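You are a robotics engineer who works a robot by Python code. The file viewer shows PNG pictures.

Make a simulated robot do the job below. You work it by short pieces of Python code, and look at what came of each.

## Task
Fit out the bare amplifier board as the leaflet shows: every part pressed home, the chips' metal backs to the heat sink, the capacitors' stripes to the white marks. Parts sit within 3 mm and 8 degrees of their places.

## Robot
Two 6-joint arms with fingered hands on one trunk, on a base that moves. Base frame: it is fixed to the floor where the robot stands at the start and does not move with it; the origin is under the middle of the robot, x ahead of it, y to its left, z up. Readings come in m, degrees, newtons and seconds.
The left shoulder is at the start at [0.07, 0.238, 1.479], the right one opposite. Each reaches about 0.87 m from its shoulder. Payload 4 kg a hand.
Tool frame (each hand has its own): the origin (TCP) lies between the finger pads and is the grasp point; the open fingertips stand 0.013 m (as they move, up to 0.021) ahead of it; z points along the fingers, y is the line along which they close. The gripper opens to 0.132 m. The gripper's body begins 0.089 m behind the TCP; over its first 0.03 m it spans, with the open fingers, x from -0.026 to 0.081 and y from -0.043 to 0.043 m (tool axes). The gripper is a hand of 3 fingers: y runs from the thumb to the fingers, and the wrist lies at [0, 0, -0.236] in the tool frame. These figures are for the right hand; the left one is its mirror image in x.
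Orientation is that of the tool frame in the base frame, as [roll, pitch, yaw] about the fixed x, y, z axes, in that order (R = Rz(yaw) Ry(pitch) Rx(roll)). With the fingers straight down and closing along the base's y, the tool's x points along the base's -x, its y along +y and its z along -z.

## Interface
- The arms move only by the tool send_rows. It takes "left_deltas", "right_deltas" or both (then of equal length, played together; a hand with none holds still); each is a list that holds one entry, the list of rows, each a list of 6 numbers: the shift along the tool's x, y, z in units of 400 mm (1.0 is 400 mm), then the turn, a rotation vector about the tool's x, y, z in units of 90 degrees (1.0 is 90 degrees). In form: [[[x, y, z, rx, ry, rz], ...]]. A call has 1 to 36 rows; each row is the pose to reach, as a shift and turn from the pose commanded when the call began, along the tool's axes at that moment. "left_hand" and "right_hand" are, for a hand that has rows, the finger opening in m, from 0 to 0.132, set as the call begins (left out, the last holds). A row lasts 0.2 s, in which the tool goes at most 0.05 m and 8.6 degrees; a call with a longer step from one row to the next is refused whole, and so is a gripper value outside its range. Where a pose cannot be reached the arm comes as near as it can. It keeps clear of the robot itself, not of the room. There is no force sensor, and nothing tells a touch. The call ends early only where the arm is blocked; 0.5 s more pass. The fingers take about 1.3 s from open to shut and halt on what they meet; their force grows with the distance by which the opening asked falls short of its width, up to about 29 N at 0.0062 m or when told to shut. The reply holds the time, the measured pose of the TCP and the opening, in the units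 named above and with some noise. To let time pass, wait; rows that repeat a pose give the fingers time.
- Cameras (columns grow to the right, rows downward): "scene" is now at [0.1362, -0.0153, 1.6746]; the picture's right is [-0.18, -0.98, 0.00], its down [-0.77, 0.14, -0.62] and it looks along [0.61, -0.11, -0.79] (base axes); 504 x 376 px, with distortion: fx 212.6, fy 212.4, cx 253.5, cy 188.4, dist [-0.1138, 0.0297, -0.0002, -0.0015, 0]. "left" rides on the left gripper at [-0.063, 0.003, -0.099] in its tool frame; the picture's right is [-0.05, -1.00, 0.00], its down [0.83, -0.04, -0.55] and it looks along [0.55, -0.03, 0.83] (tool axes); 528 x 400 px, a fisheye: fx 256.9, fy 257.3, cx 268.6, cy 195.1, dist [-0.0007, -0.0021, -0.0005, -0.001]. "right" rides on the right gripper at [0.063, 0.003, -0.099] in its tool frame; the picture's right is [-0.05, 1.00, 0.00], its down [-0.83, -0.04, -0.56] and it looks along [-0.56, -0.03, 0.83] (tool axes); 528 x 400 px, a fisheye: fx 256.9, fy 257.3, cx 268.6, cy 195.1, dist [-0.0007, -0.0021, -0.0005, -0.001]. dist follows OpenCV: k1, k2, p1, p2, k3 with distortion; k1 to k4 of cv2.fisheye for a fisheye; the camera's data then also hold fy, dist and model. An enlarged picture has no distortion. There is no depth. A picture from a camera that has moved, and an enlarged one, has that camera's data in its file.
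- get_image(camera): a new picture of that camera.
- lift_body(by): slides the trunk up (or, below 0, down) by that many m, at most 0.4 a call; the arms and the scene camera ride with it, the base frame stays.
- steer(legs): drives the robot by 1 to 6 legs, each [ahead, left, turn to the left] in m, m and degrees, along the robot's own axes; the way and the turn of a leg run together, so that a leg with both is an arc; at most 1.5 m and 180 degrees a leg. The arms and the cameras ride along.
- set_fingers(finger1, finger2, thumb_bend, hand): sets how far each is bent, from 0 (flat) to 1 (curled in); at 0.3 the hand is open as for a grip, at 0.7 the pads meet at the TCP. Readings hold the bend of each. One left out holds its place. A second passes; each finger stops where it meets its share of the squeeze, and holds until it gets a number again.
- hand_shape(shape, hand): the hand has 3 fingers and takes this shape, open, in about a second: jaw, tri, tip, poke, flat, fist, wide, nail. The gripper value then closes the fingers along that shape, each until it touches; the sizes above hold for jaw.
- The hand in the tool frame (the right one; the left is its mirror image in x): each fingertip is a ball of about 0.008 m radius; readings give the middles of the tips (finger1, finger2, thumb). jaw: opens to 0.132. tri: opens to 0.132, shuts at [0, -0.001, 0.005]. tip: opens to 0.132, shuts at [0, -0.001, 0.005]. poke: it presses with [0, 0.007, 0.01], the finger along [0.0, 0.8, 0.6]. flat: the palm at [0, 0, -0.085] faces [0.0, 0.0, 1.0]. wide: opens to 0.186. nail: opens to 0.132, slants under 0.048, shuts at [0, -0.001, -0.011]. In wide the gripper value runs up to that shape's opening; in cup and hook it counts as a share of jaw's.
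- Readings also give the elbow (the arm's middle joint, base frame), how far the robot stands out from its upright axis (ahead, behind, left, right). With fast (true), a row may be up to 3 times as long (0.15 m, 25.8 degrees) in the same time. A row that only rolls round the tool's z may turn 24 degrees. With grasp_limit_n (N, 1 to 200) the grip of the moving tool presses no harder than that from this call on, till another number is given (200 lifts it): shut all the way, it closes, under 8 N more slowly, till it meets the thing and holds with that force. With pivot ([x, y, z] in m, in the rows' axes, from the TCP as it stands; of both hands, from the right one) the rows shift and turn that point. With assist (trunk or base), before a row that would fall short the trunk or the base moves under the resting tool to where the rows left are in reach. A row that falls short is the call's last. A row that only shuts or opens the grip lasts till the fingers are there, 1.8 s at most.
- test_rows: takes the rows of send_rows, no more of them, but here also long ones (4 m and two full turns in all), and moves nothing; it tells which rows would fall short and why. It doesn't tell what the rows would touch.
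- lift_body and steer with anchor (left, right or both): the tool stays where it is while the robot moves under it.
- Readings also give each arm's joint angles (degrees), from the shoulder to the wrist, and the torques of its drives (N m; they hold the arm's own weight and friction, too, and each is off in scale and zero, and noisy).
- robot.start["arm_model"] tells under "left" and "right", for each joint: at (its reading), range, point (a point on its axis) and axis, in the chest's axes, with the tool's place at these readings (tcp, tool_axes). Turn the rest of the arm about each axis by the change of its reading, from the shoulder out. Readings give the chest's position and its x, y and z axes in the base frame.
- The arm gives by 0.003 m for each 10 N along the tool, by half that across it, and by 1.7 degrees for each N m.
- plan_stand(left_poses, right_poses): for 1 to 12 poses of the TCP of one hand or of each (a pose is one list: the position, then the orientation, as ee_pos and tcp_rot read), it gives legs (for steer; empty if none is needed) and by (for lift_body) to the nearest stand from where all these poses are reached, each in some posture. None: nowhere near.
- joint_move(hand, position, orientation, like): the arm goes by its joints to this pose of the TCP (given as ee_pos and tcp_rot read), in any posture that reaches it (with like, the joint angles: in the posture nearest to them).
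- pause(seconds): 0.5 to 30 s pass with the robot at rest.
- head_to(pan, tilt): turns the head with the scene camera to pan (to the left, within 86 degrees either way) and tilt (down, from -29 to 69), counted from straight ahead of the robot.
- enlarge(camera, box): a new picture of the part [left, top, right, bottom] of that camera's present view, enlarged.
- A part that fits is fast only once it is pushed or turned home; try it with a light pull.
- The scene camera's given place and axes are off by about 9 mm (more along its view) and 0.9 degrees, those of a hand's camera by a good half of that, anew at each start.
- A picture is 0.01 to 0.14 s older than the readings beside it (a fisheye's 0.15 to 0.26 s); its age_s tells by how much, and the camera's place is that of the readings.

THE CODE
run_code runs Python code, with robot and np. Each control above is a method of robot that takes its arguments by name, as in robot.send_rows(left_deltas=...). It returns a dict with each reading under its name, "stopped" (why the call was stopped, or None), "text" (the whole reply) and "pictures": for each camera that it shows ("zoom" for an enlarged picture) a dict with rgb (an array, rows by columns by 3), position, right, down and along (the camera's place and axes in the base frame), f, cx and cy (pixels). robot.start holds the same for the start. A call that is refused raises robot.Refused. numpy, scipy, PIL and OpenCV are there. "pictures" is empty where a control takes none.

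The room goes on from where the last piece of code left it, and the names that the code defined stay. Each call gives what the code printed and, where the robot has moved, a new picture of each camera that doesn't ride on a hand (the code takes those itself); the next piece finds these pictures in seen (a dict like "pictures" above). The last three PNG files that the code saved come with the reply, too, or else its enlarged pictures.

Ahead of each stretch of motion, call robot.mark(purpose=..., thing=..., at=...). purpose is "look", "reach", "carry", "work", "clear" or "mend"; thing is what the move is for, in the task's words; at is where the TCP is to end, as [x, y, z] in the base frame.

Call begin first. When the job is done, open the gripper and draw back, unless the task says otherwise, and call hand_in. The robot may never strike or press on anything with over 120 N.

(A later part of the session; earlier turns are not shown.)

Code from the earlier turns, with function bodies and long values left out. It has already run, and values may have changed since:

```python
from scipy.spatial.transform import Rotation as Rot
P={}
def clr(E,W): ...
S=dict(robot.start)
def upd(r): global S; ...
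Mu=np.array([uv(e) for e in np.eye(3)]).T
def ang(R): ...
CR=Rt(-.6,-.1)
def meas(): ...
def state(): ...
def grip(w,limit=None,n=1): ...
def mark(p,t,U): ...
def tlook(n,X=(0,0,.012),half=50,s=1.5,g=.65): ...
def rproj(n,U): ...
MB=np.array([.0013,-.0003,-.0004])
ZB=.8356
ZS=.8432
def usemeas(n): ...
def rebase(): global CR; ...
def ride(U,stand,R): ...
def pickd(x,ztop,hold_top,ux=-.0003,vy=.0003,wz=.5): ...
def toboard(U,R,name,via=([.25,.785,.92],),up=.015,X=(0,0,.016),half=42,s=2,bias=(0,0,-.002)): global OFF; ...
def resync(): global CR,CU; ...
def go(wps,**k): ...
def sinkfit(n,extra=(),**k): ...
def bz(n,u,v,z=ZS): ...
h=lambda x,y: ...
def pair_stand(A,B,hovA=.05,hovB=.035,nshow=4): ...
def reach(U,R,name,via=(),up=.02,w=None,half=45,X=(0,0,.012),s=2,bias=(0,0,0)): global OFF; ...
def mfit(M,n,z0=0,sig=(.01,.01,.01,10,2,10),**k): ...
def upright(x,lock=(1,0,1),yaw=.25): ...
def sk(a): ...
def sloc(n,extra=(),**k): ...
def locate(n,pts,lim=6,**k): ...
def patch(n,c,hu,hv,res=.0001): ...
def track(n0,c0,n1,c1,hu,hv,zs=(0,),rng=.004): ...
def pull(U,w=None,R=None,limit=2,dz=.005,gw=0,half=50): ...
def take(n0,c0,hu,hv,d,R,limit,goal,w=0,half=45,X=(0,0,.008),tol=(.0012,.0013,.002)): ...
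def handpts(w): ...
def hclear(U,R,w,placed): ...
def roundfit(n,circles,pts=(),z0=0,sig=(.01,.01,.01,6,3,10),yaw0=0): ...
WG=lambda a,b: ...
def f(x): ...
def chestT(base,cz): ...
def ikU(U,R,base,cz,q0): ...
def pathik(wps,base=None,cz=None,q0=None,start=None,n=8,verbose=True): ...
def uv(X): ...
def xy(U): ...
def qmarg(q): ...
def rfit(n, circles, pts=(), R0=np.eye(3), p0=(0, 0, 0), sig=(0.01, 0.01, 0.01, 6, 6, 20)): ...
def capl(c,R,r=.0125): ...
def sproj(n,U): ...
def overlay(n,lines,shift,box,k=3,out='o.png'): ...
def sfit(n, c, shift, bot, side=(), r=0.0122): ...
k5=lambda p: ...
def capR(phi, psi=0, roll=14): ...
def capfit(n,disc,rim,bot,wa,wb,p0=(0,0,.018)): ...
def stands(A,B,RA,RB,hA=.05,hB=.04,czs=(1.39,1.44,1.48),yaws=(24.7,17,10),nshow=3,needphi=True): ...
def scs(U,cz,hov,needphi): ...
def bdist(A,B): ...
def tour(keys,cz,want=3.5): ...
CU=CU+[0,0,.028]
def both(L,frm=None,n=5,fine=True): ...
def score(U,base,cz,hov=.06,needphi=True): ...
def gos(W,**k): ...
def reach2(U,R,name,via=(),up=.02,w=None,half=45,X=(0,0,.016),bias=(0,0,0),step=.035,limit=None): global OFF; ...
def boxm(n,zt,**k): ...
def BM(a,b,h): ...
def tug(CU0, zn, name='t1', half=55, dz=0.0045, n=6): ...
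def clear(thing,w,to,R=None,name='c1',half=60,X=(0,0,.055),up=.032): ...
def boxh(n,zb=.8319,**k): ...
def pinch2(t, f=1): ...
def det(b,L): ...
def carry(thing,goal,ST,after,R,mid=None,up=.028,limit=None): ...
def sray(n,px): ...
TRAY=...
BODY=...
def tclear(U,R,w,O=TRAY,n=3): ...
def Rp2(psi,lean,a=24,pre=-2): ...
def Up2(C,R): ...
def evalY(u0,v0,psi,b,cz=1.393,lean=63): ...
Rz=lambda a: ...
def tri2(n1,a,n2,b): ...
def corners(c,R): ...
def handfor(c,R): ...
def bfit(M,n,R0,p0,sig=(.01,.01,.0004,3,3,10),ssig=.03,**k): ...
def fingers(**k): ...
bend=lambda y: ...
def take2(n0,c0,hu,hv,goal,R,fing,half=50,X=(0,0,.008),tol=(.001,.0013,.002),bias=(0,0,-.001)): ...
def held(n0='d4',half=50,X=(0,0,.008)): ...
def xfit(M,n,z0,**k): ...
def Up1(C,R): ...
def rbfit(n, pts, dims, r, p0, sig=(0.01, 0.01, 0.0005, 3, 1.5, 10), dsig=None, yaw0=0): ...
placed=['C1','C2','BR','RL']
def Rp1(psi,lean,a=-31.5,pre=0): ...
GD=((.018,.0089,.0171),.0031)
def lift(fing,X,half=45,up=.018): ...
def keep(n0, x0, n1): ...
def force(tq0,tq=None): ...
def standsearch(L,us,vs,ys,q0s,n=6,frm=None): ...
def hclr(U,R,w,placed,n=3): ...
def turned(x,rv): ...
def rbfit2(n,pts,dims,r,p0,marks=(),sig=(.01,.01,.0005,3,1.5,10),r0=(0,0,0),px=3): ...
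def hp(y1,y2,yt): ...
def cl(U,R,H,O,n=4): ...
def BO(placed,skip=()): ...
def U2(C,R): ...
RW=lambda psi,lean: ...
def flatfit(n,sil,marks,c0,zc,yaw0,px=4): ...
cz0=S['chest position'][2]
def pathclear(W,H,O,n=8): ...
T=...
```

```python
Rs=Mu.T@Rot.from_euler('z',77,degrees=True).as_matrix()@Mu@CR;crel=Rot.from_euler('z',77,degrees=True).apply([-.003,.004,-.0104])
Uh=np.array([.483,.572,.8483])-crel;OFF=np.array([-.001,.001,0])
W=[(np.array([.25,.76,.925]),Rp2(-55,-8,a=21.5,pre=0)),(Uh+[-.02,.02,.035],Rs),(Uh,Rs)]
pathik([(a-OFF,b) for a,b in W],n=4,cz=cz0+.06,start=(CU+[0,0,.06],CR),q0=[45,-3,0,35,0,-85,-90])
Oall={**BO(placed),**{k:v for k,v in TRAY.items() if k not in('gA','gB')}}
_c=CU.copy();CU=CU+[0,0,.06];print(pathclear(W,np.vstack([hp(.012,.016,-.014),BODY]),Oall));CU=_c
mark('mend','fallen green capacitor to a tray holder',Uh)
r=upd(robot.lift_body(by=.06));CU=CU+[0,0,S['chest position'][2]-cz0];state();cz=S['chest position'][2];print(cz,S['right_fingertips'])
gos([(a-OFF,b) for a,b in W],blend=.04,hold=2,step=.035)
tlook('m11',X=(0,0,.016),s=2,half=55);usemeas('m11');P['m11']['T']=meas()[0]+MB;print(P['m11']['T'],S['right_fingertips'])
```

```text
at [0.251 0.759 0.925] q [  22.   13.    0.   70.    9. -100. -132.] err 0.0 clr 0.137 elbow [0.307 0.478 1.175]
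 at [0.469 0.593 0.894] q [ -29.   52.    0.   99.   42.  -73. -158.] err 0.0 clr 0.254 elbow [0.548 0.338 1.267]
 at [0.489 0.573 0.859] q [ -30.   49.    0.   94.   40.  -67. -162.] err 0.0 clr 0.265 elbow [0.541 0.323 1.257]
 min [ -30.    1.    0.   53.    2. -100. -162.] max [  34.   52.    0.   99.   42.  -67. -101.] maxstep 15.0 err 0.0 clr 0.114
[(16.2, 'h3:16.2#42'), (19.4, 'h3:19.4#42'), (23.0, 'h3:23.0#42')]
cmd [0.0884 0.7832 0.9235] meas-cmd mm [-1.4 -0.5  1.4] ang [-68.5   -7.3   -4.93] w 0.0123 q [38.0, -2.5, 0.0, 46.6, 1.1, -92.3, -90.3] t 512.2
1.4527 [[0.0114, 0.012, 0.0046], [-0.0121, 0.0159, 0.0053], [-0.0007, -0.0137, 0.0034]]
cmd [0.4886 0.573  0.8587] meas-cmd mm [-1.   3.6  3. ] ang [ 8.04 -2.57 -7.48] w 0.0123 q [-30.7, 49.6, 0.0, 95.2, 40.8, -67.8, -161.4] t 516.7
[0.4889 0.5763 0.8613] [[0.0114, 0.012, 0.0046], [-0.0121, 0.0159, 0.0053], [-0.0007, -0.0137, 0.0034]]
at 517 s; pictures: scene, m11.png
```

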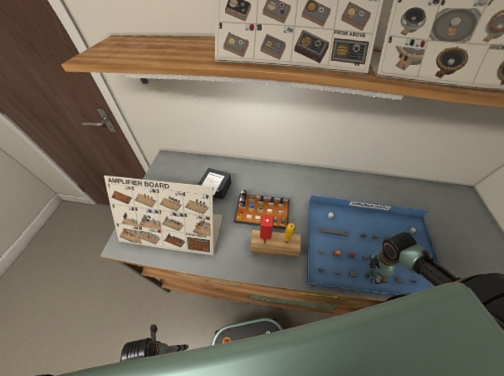

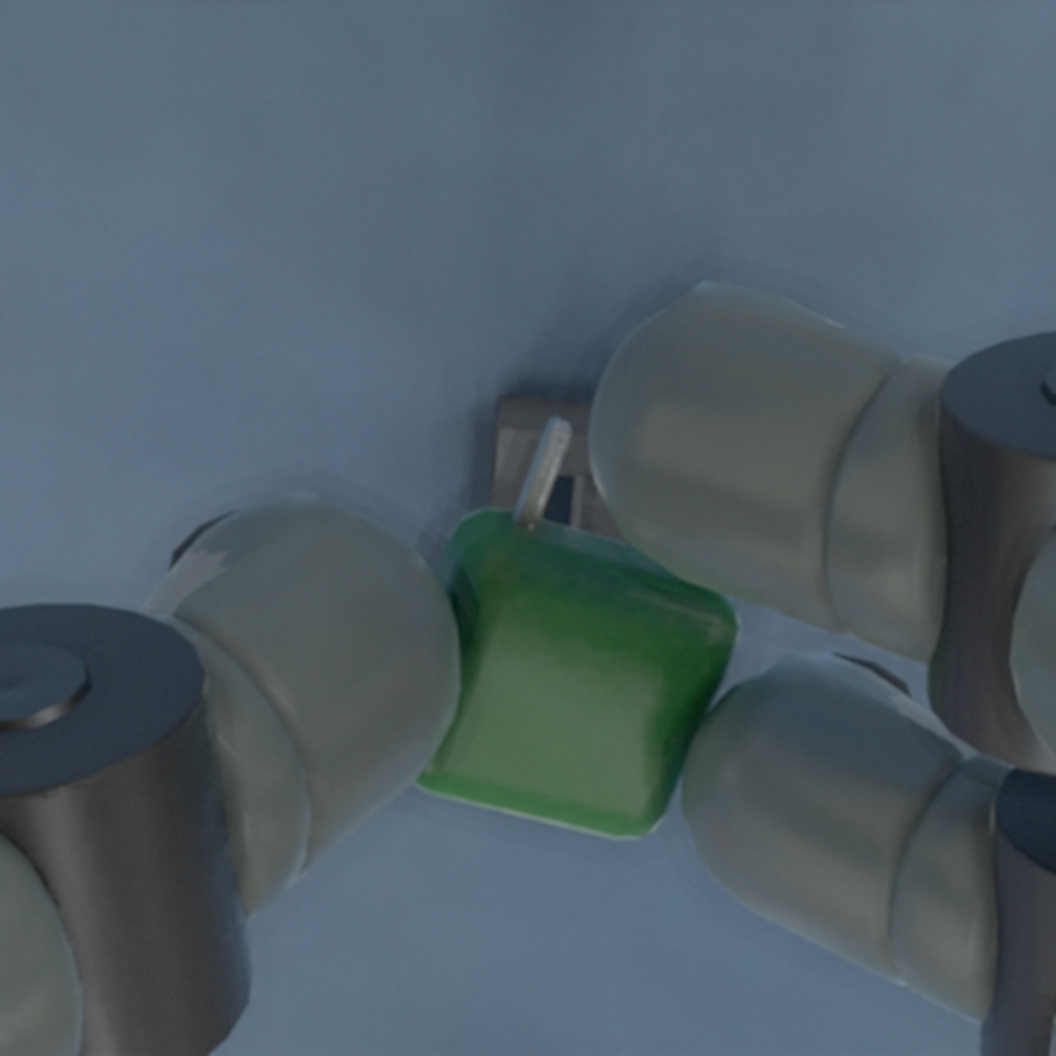

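```python
T=P['m11']['T']
print('rim corner',bz('m11',497,428,.8318),'base corner',bz('m11',500,399,.8245),'rim',bz('m11',492,505,.8318),'slot',bz('m11',562,478,.830),bz('m11',558,520,.830))
sil=[(441,552),(455,527),(485,508),(560,526),(640,551),(722,598),(738,628),(715,695),(662,822),(632,838),(590,833),(500,811),(420,787)]
xf=flatfit('m11',sil,[((.0053,0,-.015),(558,424))],(T[0]-.0046,T[1]-.002),T[2]-.0104,77)
print('part rel',xf[:2]-T[:2])
```

```text
rim corner [0.4942 0.5778] base corner [0.4941 0.5775] rim [0.489  0.5778] slot [0.4906 0.5732] [0.4877 0.5732]
m11 centre [0.4849 0.5738] yaw 76.2 scale 0.974 rms 0.11 [-3. -2.]
part rel [-0.004  -0.0025]
at 517 s; pictures: none, as the robot has not moved
```

```python
d=np.array([-.0015,-.0006,-.0146])
gos([CU+d*[1,1,.35],CU+d],step=.005,blend=.003,hold=2)
tlook('m12',X=(0,0,.008),s=1,half=55);usemeas('m12')
grip(.023)
tlook('m13',X=(0,0,.008),s=2,half=55);usemeas('m13');P['m13']['T']=meas()[0]+MB;print(P['m13']['T'])
```

```text
cmd [0.4871 0.5724 0.8441] meas-cmd mm [-1.1  1.3  3.9] ang [ 8.12 -2.58 -7.47] w 0.0122 q [-29.0, 46.3, 0.0, 92.7, 38.4, -67.8, -163.6] t 518.2
cmd [0.4871 0.5724 0.8441] meas-cmd mm [-1.6  1.7  2.9] ang [ 8.07 -2.56 -7.51] w 0.0238 q [-29.0, 46.2, 0.0, 92.6, 38.3, -67.7, -163.6] t 519.4
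tips [[0.012, 0.0198, 0.005], [-0.0122, 0.0203, 0.0051], [0.0007, -0.02, 0.0037]] [0.63, 0.63, 0.63]
[0.4868 0.5738 0.8466]
at 519 s; pictures: scene, m12.png, m13.png
```

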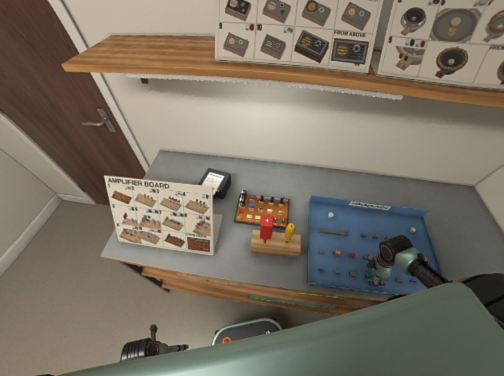

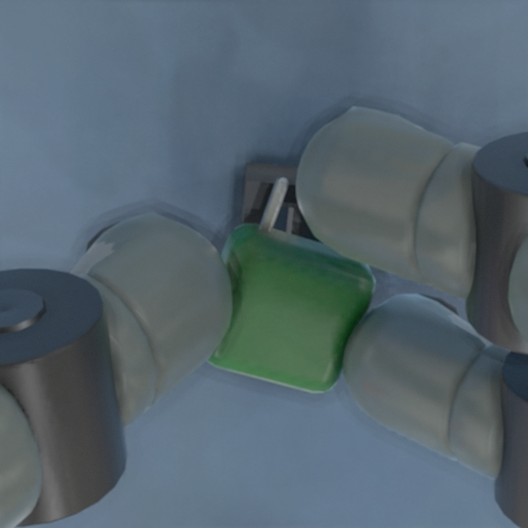

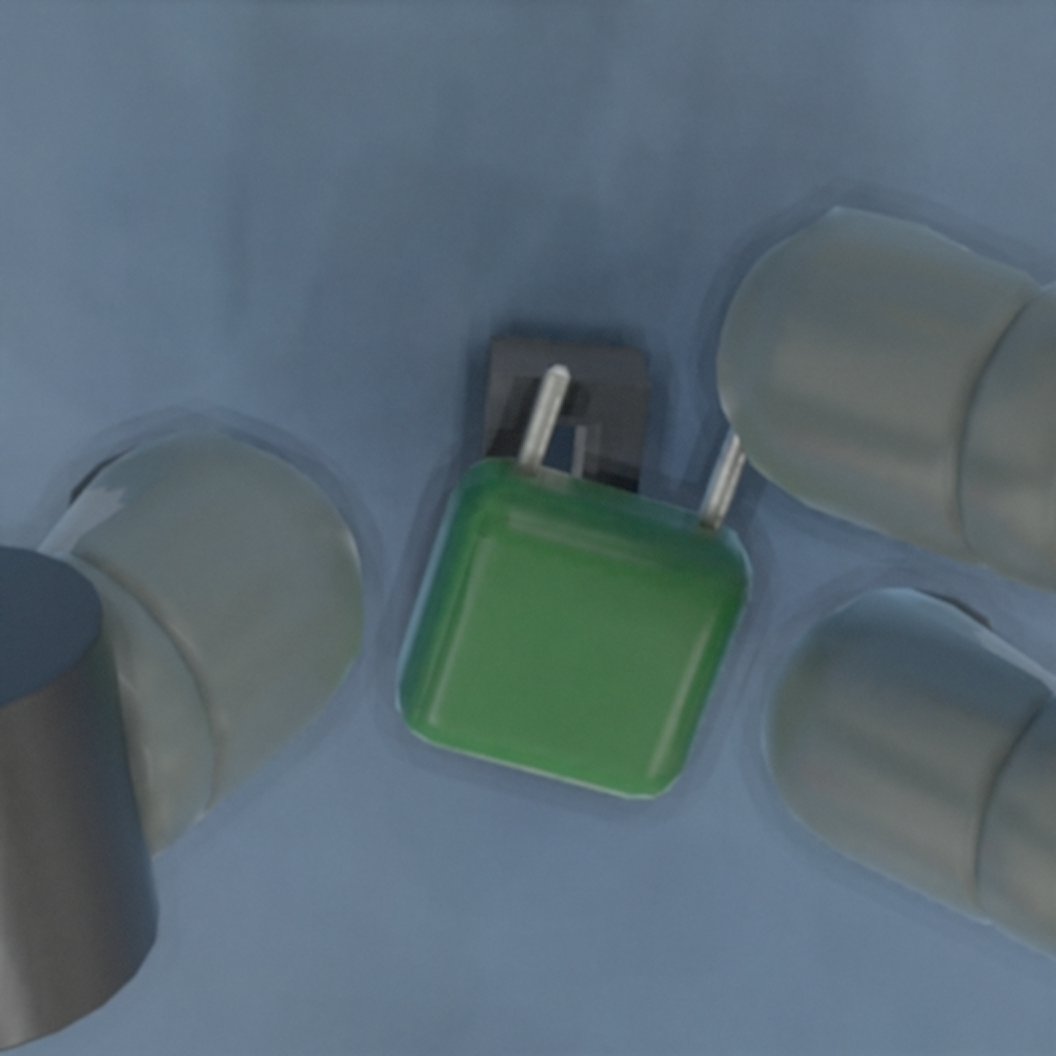

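```python
T=P['m13']['T']
sil=[(396,700),(402,650),(430,570),(462,480),(490,458),(560,474),(650,497),(725,528),(746,555),(751,585),(725,660),(682,770),(660,794),(630,798),(520,770),(420,738)]
xf=flatfit('m13',sil,[((.0053,0,-.015),(558,371))],(.483,.573),.8363,77)
psi=xf[2]-90;ax=np.array([-np.sin(np.radians(xf[2])),np.cos(np.radians(xf[2])),0]);Cg=np.r_[xf[:2],.8363]+ax*.002;print('psi',psi,'pinch at',Cg)
rebase();OFF=T-CU;print(OFF)
W=[(U2(Cg+[0,0,h_],RW(psi,-al)),RW(psi,-al)) for al,h_ in((15,.011),(30,.014),(45,.014),(60,.013))]
Ot={k:v for k,v in TRAY.items() if k not in('gA','gB')};H0=np.vstack([hp(.02,.02,-.02),BODY])
print(pathclear(W,H0,Ot),cl(U2(Cg,RW(psi,-60)),RW(psi,-60),H0,Ot));pathik([(a-OFF,b) for a,b in W],n=3)
gos([(a-OFF,b) for a,b in W],blend=.004,hold=3,step=.03)
tlook('m14',X=(0,0,.008),s=2,half=55);usemeas('m14');P['m14']['T']=meas()[0]+MB;print(P['m14']['T'],S['right_fingertips'])
```

```text
m13 centre [0.4816 0.5707] yaw 77.0 scale 0.998 rms 0.08 [ 6. -1.]
psi -13.018585271520578 pinch at [0.4797 0.5711 0.8363]
[-0.0003  0.0014  0.0025]
[(9.4, 'floor:9.4#0'), (10.2, 'floor:10.2#0'), (10.9, 'floor:10.9#0')] floor:2.3#0 h3:6.2#0 f3:7.7#15 hf3:15.0#13
 at [0.485 0.57  0.851] q [ -26.   41.    0.   93.   28.  -76. -163.] err 0.0 clr 0.231 elbow [0.512 0.316 1.223]
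 at [0.483 0.571 0.855] q [ -18.   29.    0.   91.    4.  -90. -165.] err 0.0 clr 0.17 elbow [0.453 0.316 1.178]
 at [0.481 0.571 0.855] q [ -11.   19.    0.   81.  -19.  -96. -168.] err 0.0 clr 0.115 elbow [0.391 0.328 1.149]
 at [0.479 0.572 0.854] q [  -3.   11.    0.   66.  -38.  -98. -165.] err 0.0 clr 0.076 elbow [0.34  0.354 1.138]
 min [ -28.   11.    0.   66.  -38.  -98. -168.] max [  -3.   44.    0.   93.   35.  -70. -163.] maxstep 8.0 err 0.0 clr 0.076
cmd [0.4794 0.5716 0.854 ] meas-cmd mm [-0.1  1.1  1.9] ang [  7.86 -18.05 -57.28] w 0.0227 q [-3.2, 11.1, 0.0, 67.0, -38.5, -98.5, -165.5] t 523.3
[0.4806 0.5724 0.8556] [[0.012, 0.0198, 0.005], [-0.0122, 0.0203, 0.0051], [0.0002, -0.0211, 0.0043]]
at 523 s; pictures: scene, m14.png
```

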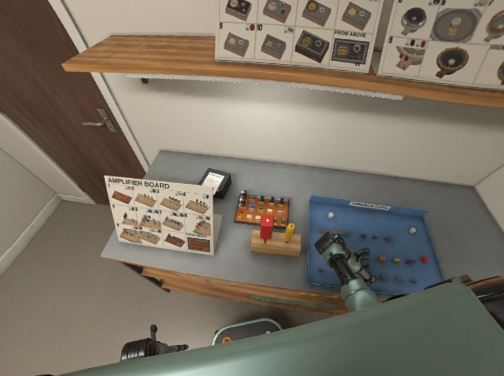

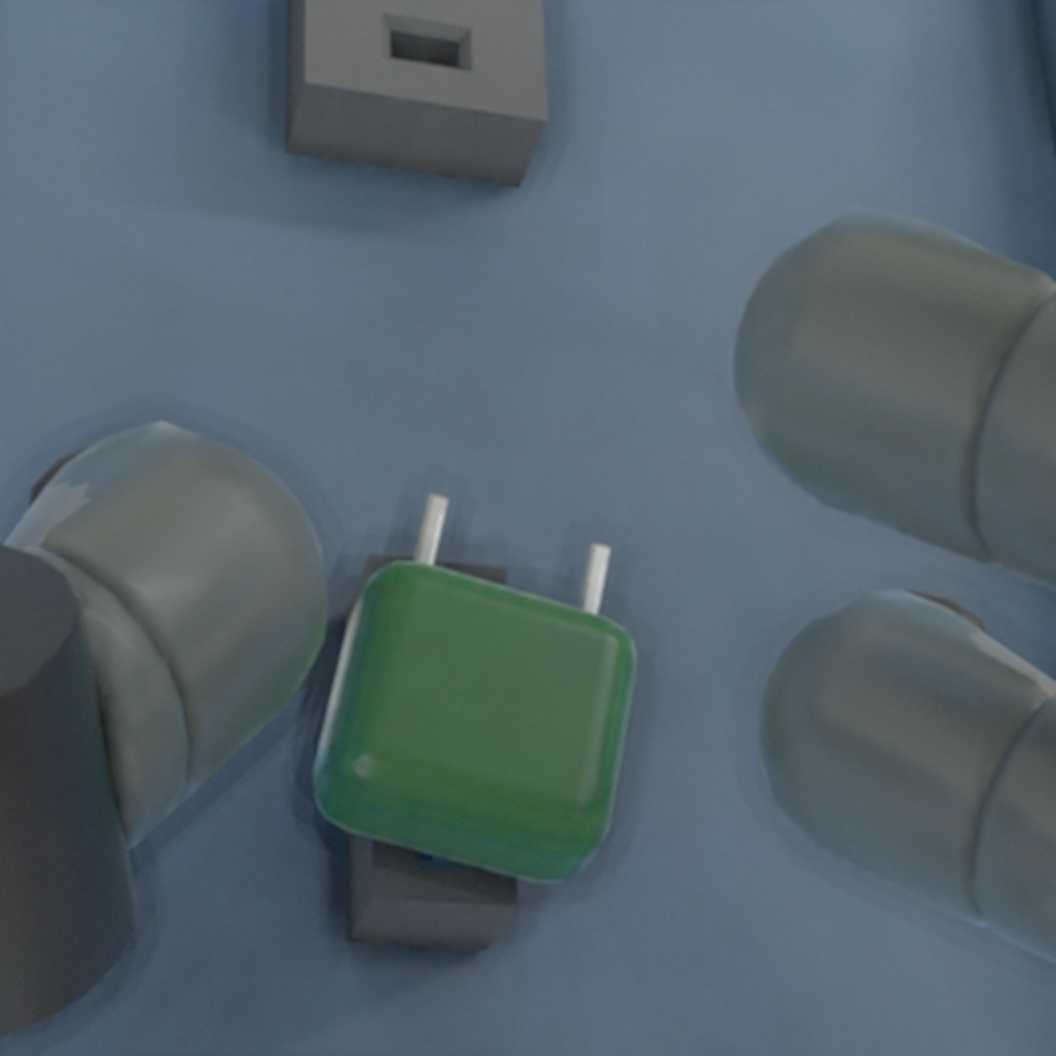

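```python
T=P['m14']['T']
sil=[(313,780),(325,725),(345,645),(368,585),(398,560),(470,576),(545,596),(610,620),(632,640),(636,675),(624,750),(608,835),(580,868),(545,882),(480,868),(400,846),(330,820)]
xf=flatfit('m14',sil,[((.0053,0,-.015),(437,499)),((-.0053,0,-.015),(600,548))],(.483,.573),.8363,77)
for z in(.8353,.8373): flatfit('m14',sil,[((.0053,0,-.015),(437,499)),((-.0053,0,-.015),(600,548))],(.483,.573),z,77)
tc=np.array([[-.012,.0150,.005],[0,-.0155,.0042]])@(Mu@P['m14']['CR']).T+T;print(tc,tc.mean(0),np.degrees(np.arctan2(*(tc[1]-tc[0])[1::-1])))
print('holder',bz('m14',348,939,.8245),bz('m14',487,950,.8245),bz('m14',367,557,.8318),bz('m14',506,570,.8318))
```

```text
m14 centre [0.4834 0.5703] yaw 76.9 scale 0.998 rms 0.08 [ 5. -1. -3. -3.]
m14 centre [0.4838 0.57  ] yaw 76.9 scale 1.006 rms 0.08 [ 5. -1. -3. -3.]
m14 centre [0.4829 0.5705] yaw 76.9 scale 0.99 rms 0.08 [ 5. -1. -3. -3.]
[[0.4779 0.5542 0.8482]
 [0.4846 0.5862 0.8485]] [0.4813 0.5702 0.8484] 78.23090809343509
holder [0.4731 0.5762] [0.4728 0.5671] [0.4969 0.576 ] [0.4968 0.5667]
at 523 s; pictures: none, as the robot has not moved
```

```python
d=np.array([-.0003,.0008,-.0114])
gos([CU+d*[1,1,.35],CU+d],step=.005,blend=.003,hold=2)
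tlook('m15',X=(0,0,.008),s=2,half=55);usemeas('m15');P['m15']['T']=meas()[0]+MB;print(P['m15']['T'],S['right_fingertips'],S['right_joint torques'])
```

```text
cmd [0.4791 0.5724 0.8426] meas-cmd mm [-1.  -0.3  1.3] ang [  7.93 -17.93 -57.34] w 0.0227 q [-1.8, 10.5, 0.0, 63.2, -38.9, -96.5, -163.9] t 524.7
[0.4793 0.5718 0.8435] [[0.012, 0.0198, 0.005], [-0.0122, 0.0203, 0.0051], [0.0002, -0.0211, 0.0043]] [3.77, 4.44, 0.24, 4.65, -0.64, -0.76, 0.02]
at 525 s; pictures: scene, m15.png
```

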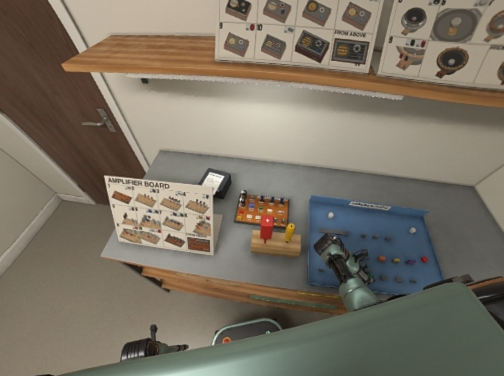

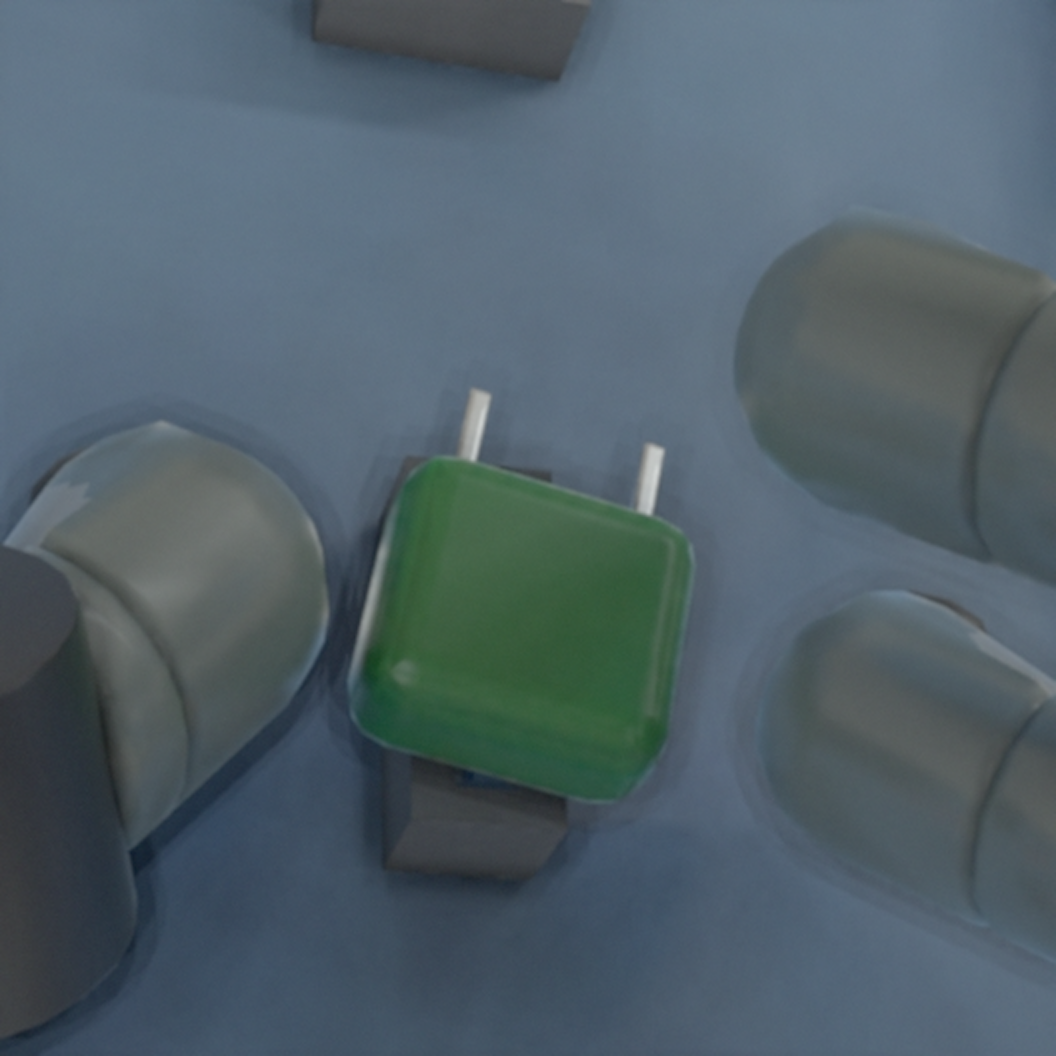

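```python
T=P['m15']['T']
sil=[(347,690),(358,640),(380,550),(405,485),(440,457),(520,477),(600,500),(668,522),(690,545),(693,580),(681,660),(665,745),(640,785),(605,802),(540,790),(450,764),(368,738)]
for z in(.8353,.8363,.8373): xf=flatfit('m15',sil,[((.0053,0,-.015),(480,393)),((-.0053,0,-.015),(654,448))],(.483,.573),z,77)
tc=np.array([[-.012,.0150,.005],[0,-.0155,.0042]])@(Mu@P['m15']['CR']).T+T;print(tc,tc.mean(0),np.degrees(np.arctan2(*(tc[1]-tc[0])[1::-1])))
```

```text
m15 centre [0.4828 0.5697] yaw 76.9 scale 1.005 rms 0.06 [ 4.  1. -5. -1.]
m15 centre [0.4822 0.57  ] yaw 76.9 scale 0.996 rms 0.06 [ 4.  1. -5. -1.]
m15 centre [0.4817 0.5703] yaw 76.9 scale 0.987 rms 0.06 [ 4.  1. -5. -1.]
[[0.4767 0.5536 0.8362]
 [0.4833 0.5857 0.8365]] [0.48   0.5696 0.8363] 78.34848487908152
at 525 s; pictures: none, as the robot has not moved
```

```python
fingers(finger2=.676,thumb_bend=.670)
tlook('d3',X=(0,0,.008),s=1,half=55);usemeas('d3')
gos([CU+[0,0,.014]],n=4,hold=1);print(S['right_fingertips'])
tlook('m16',X=(0,0,.008),s=2,half=55);usemeas('m16');P['m16']['T']=meas()[0]+MB
```

```text
tips [[0.012, 0.0198, 0.005], [-0.0121, 0.0162, 0.0056], [0.0, -0.0156, 0.0052]] [0.63, 0.65, 0.67] w 0.0207 t 526.0
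cmd [0.4791 0.5724 0.8566] meas-cmd mm [-1.   1.3  1.2] ang [  7.83 -17.98 -57.2 ] w 0.0196 q [-3.4, 11.1, 0.0, 67.9, -38.5, -98.9, -165.9] t 527.4
[[0.012, 0.0198, 0.005], [-0.0121, 0.0162, 0.0056], [-0.0001, -0.0147, 0.0035]]
at 527 s; pictures: scene, d3.png, m16.png
```

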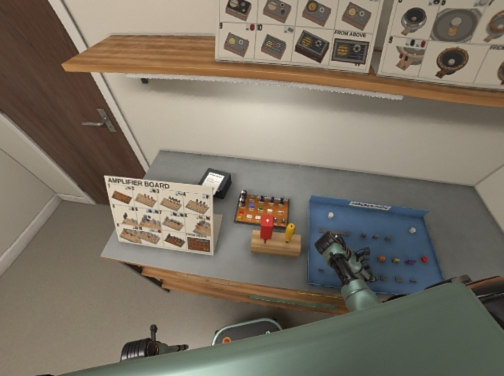

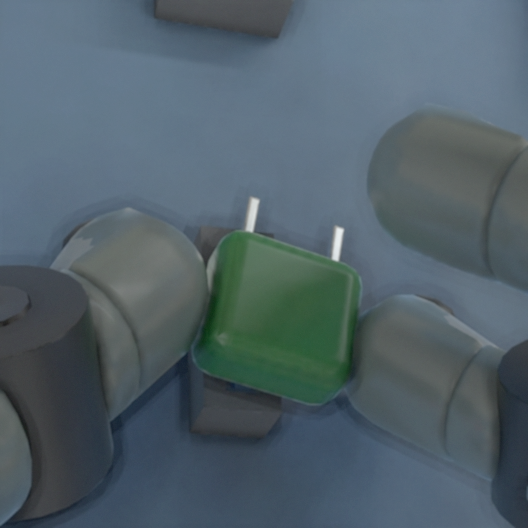

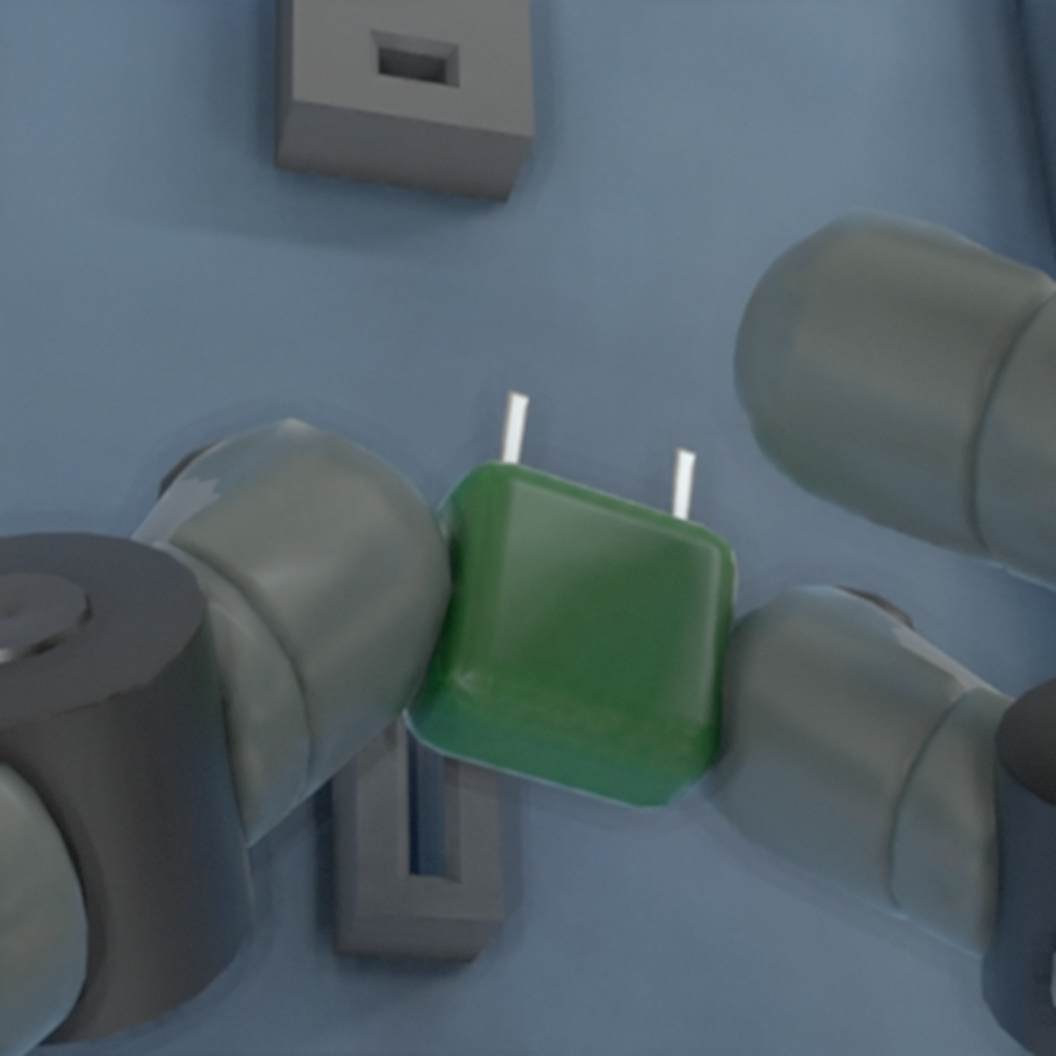

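```python
Rf=RW(-90,15);P['v']=dict(P['m16']);P['v']['CR']=Rf
sil=[(405,712),(420,740),(500,770),(580,793),(645,808),(675,800),(712,765),(736,615),(737,570),(725,542),(695,522),(610,492),(520,463),(490,462),(465,478),(438,512)]
xv=rbfit2('v',sil,*GD,p0=np.array([0,.005,.003]),marks=[((.0053,0,-.0236),(518,397)),((-.0053,0,-.0236),(685,453))],sig=(.01,.01,.01,20,20,20),r0=(-15,0,0))
tb=np.array([[-.012,.016,.005],[0,-.015,.0042]])@(Mu@Rf).T;Rr=Rot.from_rotvec(np.radians(xv[3:]));print('balls in part frame',Rr.inv().apply(tb-xv[:3])*1000)
```

```text
v pos mm [-4.4  8.5  2.4] rot [-14.8  -3.1  -5.5] rms mm 0.09 marks px [ 5. -1. -2. -3.]
balls in part frame [[-14.9836  -2.0019  -5.6028]
 [ 18.113    1.1445  -6.2022]]
at 527 s; pictures: none, as the robot has not moved
```

```python
y,D=turned(xv,[0,2.5,5.5]);Rf=D@RW(-90,15);Rr=Rot.from_rotvec(np.radians(y[3:]));tiprel=y[:3]+Rr.apply([0,0,-.0236]);print(y[3:].round(1),ang(Rf).round(1),tiprel)
Uf=np.array([.0677,.8056,.8432])-tiprel;print(Uf)
Hh=np.vstack([hp(.02,.016,-.015),BODY]);OB=BO(placed,['board'])
print('mouth',cl(Uf,Rf,Hh,OB,5));print('in, righted',cl(Uf+[0,-.0045,-.0035],Rf,Hh,OB,5))
OFF=np.array([-.001,.001,0])
W=[(np.array([.46,.60,.895]),RW(-25,-40)),(np.array([.38,.69,.92]),RW(-50,-10)),(np.array([.24,.80,.92]),RW(-75,5)),(Uf+[.012,0,.04],Rf),(Uf+[0,0,.008],Rf)]
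print(pathclear(W,Hh,{**OB,**Ot}));pathik([(a-OFF,b) for a,b in W],n=4)
for b_ in([.0854,.1735,19.4],[.0854,.15,19.4],[.11,.16,19.4],[.11,.16,24]):
    q,e,E,W_=ikU(Uf+[0,-.0045,-.0035],Rf,np.array(b_),cz,np.array([23,-8,0,67,-13,-77,-88.]));print(b_,q.round(0),round(e,1),round(clr(E,W_),3))
```

```text
[-14.7  -1.4   0.3] [-62.9  11.1  11.7] [-0.0045  0.002  -0.0202]
[0.0722 0.8036 0.8634]
mouth F1:6.2#45 F2:10.2#0 VOL:10.9#24 potVOL:13.4#21 TONE:14.2#0
in, righted F1:4.7#45 VOL:5.5#24 F2:7.1#0 potVOL:7.7#21 TONE:11.6#0
[(11.5, 'F1:11.5#43'), (15.2, 'F1:15.2#43'), (16.7, 'h3:16.7#42')]
 at [0.461 0.599 0.895] q [  -4.   23.    0.   84.   -7. -107. -162.] err 0.0 clr 0.128 elbow [0.402 0.367 1.157]
 at [0.381 0.689 0.92 ] q [   3.   32.    0.   86.   28.  -98. -135.] err 0.0 clr 0.197 elbow [0.432 0.415 1.183]
 at [0.241 0.799 0.92 ] q [  20.   15.    0.   72.   14.  -87. -112.] err 0.0 clr 0.138 elbow [0.32  0.471 1.172]
 at [0.085 0.803 0.903] q [ 22.  -4.   0.  67.  -6. -74. -95.] err 0.0 clr 0.054 elbow [0.216 0.449 1.168]
 at [0.073 0.803 0.871] q [ 24.  -5.   0.  57.  -7. -66. -94.] err 0.0 clr 0.028 elbow [0.207 0.458 1.175]
 min [  -4.   -5.    0.   57.  -31. -107. -166.] max [ 24.  32.   0.  86.  28. -66. -94.] maxstep 9.0 err 0.0 clr 0.028
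[0.0854, 0.1735, 19.4] [ 24.  -5.   0.  55.  -7. -64. -94.] 0.0 0.018
[0.0854, 0.15, 19.4] [ 30.  -4.   0.  46.  -6. -61. -94.] 0.0 0.02
[0.11, 0.16, 19.4] [ 30.  -7.   0.  45.  -9. -61. -91.] 0.0 0.021
[0.11, 0.16, 24] [ 25.  -2.   0.  54.  -5. -64. -90.] 0.0 0.019
at 527 s; pictures: none, as the robot has not moved
```

```python
mark('carry','second green capacitor to F2',Uf)
gos([(a-OFF,b) for a,b in W],blend=.04,hold=3,step=.035)
tlook('m17',X=(0,0,.016),s=2,half=55);usemeas('m17');P['m17']['T']=meas()[0]+MB;print(P['m17']['T'],S['right_fingertips'])
```

```text
cmd [0.0732 0.8026 0.8714] meas-cmd mm [ 0.5 -2.1  1. ] ang [-62.74  11.14  11.71] w 0.0195 q [22.7, -5.5, 0.0, 60.0, -7.1, -67.5, -94.1] t 532.7
[0.075  0.8002 0.872 ] [[0.012, 0.0198, 0.005], [-0.0121, 0.0162, 0.0056], [0.0003, -0.0132, 0.0029]]
at 533 s; pictures: scene, m17.png
```

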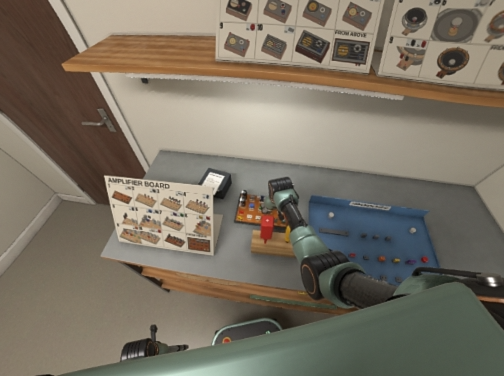

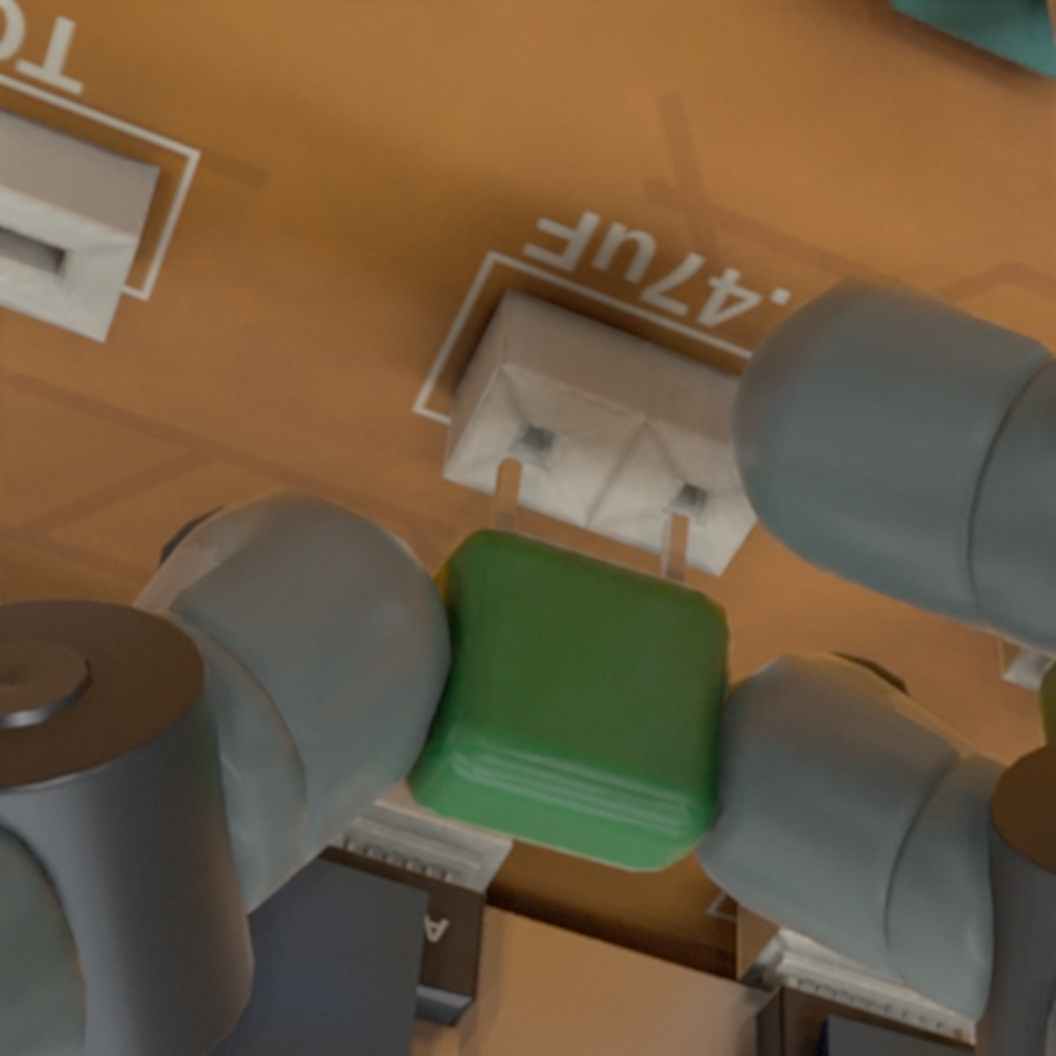

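```python
T=locate('m17',[((.0801,.8122,ZB),(416,409)),((.0801,.7985,ZB),(492,254)),((.0781,.8105,ZS),(443,477)),((.0781,.8006,ZS),(505,364)),((.0585,.8105,ZS),(718,576)),((.0993,.7996,ZB),(197,153)),((.1011,.8095,ZS),(104,341))])
sil=[(407,780),(420,805),(500,833),(570,853),(635,871),(668,866),(705,835),(729,690),(729,635),(718,605),(690,587),(610,563),(520,536),(485,530),(462,543),(436,575)]
x=rbfit2('m17',sil,*GD,p0=y[:3],marks=[((.0053,0,-.0236),(510,463)),((-.0053,0,-.0236),(680,517))],sig=(.002,.002,.002,20,20,20),r0=(-15,0,0))
Rr=Rot.from_rotvec(np.radians(x[3:]));print('tips',x[:3]+Rr.apply([[.0053,0,-.0236],[-.0053,0,-.0236]])+T,'holes',bz('m17',537,440,.8415),bz('m17',690,499,.8415))
tb=np.array([[-.012,.016,.005],[0,-.014,.0035]])@(Mu@P['m17']['CR']).T;print('balls in part frame',Rr.inv().apply(tb-x[:3])*1000)
```

```text
m17 TCP in board frame [0.0752 0.7998 0.8702] minus reading [ 0.2 -0.3 -1.8] minus cmd [ 2.  -2.8 -1.2] rms 1.2
m17 pos mm [-5.5  8.3  2.2] rot [-14.2  -2.6   0.6] rms mm 0.06 marks px [ 5.  2. -7. -1.]
tips [[0.0761 0.8024 0.8497]
 [0.0655 0.8023 0.8493]] holes [0.0734 0.8065] [0.0624 0.8066]
balls in part frame [[-14.7364  -2.5086  -4.8849]
 [ 17.5056  -0.0703  -5.7561]]
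at 533 s; pictures: none, as the robot has not moved
```

```python
d=np.array([-.0031,.0034,-.0062])
gos([CU+d*[1,1,.3],CU+d],step=.004,blend=.002,hold=2)
tlook('m18',X=(0,0,.016),s=2,half=55);usemeas('m18');P['m18']['T']=meas()[0]+MB;print(P['m18']['T'],S['right_fingertips'],S['right_joint torques']);tq0=np.array(S['right_joint torques'])
```

```text
cmd [0.0701 0.806  0.8652] meas-cmd mm [-1.5  1.   1.3] ang [-62.86  11.12  11.72] w 0.0195 q [24.8, -5.5, 0.0, 55.7, -7.2, -65.4, -93.6] t 534.2
[0.07   0.8067 0.8661] [[0.012, 0.0198, 0.005], [-0.0121, 0.0162, 0.0056], [0.0003, -0.0132, 0.0029]] [9.67, -0.93, 0.31, 5.86, 0.05, 0.24, 0.02]
at 534 s; pictures: scene, m18.png
```

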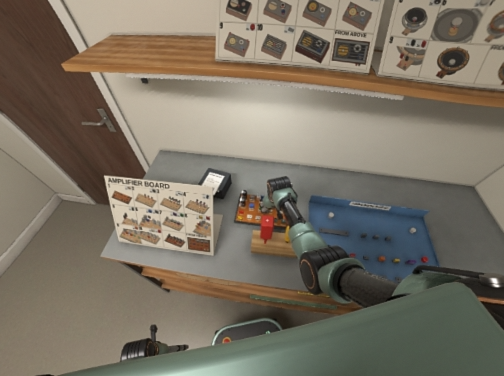

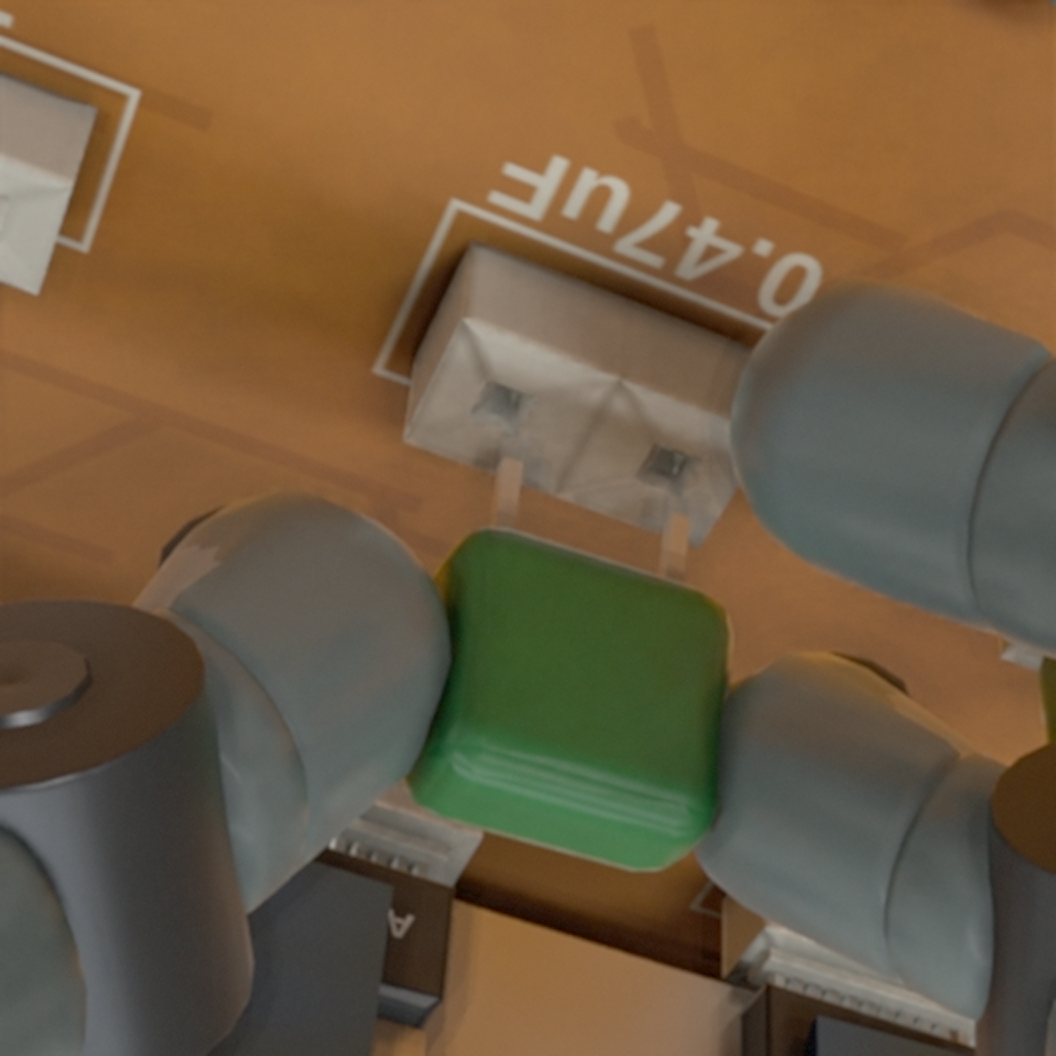

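```python
T=locate('m18',[((.0801,.8122,ZB),(376,370)),((.0801,.7985,ZB),(455,203)),((.0781,.8105,ZS),(403,441)),((.0781,.8006,ZS),(467,320)),((.0585,.8105,ZS),(696,547)),((.0993,.7996,ZB),(138,93)),((.1011,.8095,ZS),(38,293))])
x18=keep('m17',x,'m18');Rr=Rot.from_rotvec(np.radians(x18[3:]));print('tips',x18[:3]+Rr.apply([[.0053,0,-.0236],[-.0053,0,-.0236]])+T,'holes',bz('m18',500,402,.8415),bz('m18',665,464,.8415))
for z in(.8405,.841,.8415,.842,.8425): print(z,bz('m18',500,402,z),bz('m7',657,962,z),bz('n7',357,207,z))
```

```text
m18 TCP in board frame [0.0707 0.806  0.8646] minus reading [ 0.7 -0.7 -1.5] minus cmd [ 0.5 -0.  -0.6] rms 1.2
tips [[0.0716 0.8086 0.8442]
 [0.061  0.8084 0.8437]] holes [0.0736 0.8066] [0.0625 0.8066]
0.8405 [0.0733 0.8073] [0.0731 0.8069] [0.0727 0.8057]
0.841 [0.0734 0.807 ] [0.0732 0.8067] [0.0729 0.8056]
0.8415 [0.0736 0.8066] [0.0734 0.8064] [0.0732 0.8055]
0.842 [0.0737 0.8062] [0.0735 0.8062] [0.0734 0.8054]
0.8425 [0.0738 0.8058] [0.0736 0.8059] [0.0737 0.8053]
at 534 s; pictures: none, as the robot has not moved
```

```python
go([CU+[.001,-.002,-.0006]],n=2,hold=2)
tlook('m19',X=(0,0,.016),s=2,half=40);usemeas('m19');P['m19']['T']=meas()[0]+MB;print(P['m19']['T'],S['right_fingertips'],S['right_joint torques'])
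```

```text
cmd [0.0711 0.804  0.8646] meas-cmd mm [-0.8  0.3  1.8] ang [-62.77  11.12  11.75] w 0.0195 q [24.2, -5.5, 0.0, 56.6, -7.2, -65.7, -93.7] t 535.1
[0.0716 0.804  0.866 ] [[0.012, 0.0198, 0.005], [-0.0121, 0.0162, 0.0056], [0.0003, -0.0132, 0.0029]] [10.11, -1.13, 0.23, 5.49, 0.03, 0.27, 0.05]
at 535 s; pictures: scene, m19.png
```

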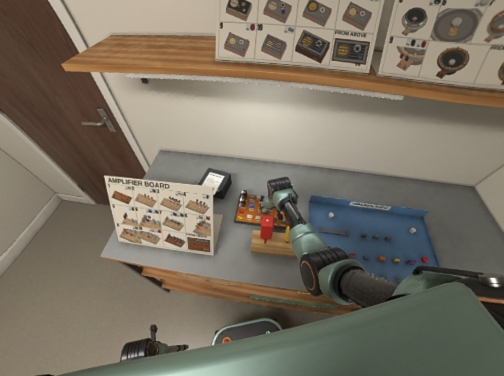

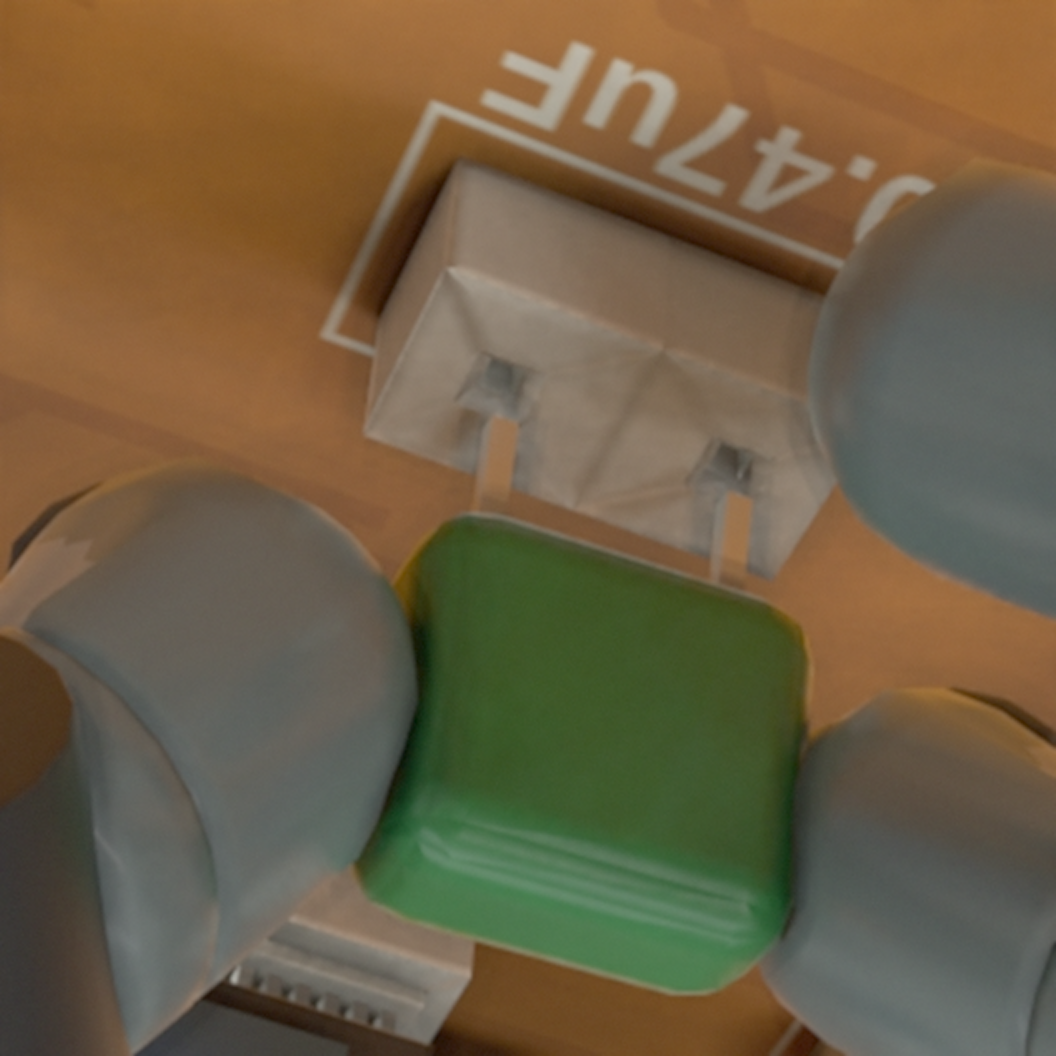

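```python
T=locate('m19',[((.0801,.8122,ZB),(324,335)),((.0801,.7985,ZB),(434,104)),((.0781,.8105,ZS),(365,433)),((.0781,.8006,ZS),(451,267)),((.0585,.8105,ZS),(772,580))])
x19=keep('m17',x,'m19');Rr=Rot.from_rotvec(np.radians(x19[3:]));tips=x19[:3]+Rr.apply([[.0053,0,-.0236],[-.0053,0,-.0236]]);print('tips',tips+T,rproj('m19',tips))
for z in(.8432,.8442,.8452): print(z,bz('m19',503,422,z),bz('m19',738,498,z))
print('funnel mouth corners',[bz('m19',*p,.8424).round(4) for p in[(459,398),(540,370),(484,351),(525,420)]])
```

```text
m19 TCP in board frame [0.0718 0.8045 0.864 ] minus reading [ 0.2  0.5 -2. ] minus cmd [ 0.7  0.5 -0.6] rms 1.5
tips [[0.0728 0.8071 0.8436]
 [0.0622 0.8069 0.8431]] [[507.499  425.523 ]
 [730.0607 497.0149]]
0.8432 [0.0729 0.8073] [0.0619 0.8068]
0.8442 [0.0732 0.8065] [0.0622 0.806 ]
0.8452 [0.0734 0.8057] [0.0626 0.8052]
funnel mouth corners [array([0.0749, 0.8075]), array([0.0724, 0.8046]), array([0.0749, 0.8047]), array([0.0719, 0.8074])]
at 535 s; pictures: none, as the robot has not moved
```

```python
mark('work','second green capacitor into F2',CU+[0,-.005,-.005])
go([CU+[.0005,-.0012,-.0042]],n=4,hold=2)
tlook('m20',X=(0,0,.016),s=2,half=40);usemeas('m20');P['m20']['T']=meas()[0]+MB;print(P['m20']['T'],S['right_fingertips'],S['right_joint torques'],force(tq0))
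```

```text
cmd [0.0716 0.8028 0.8604] meas-cmd mm [-2.1 -0.5  1.6] ang [-62.78  11.13  11.77] w 0.0197 q [24.1, -5.5, 0.0, 56.1, -7.2, -65.0, -93.6] t 536.4
[0.0708 0.802  0.8615] [[0.012, 0.0198, 0.005], [-0.0121, 0.0162, 0.0056], [0.0003, -0.0132, 0.0029]] [8.19, -0.82, 0.21, 4.96, 0.06, -0.22, 0.03] [ 0.7 -1.5 -1. ]
at 536 s; pictures: scene, m20.png
```

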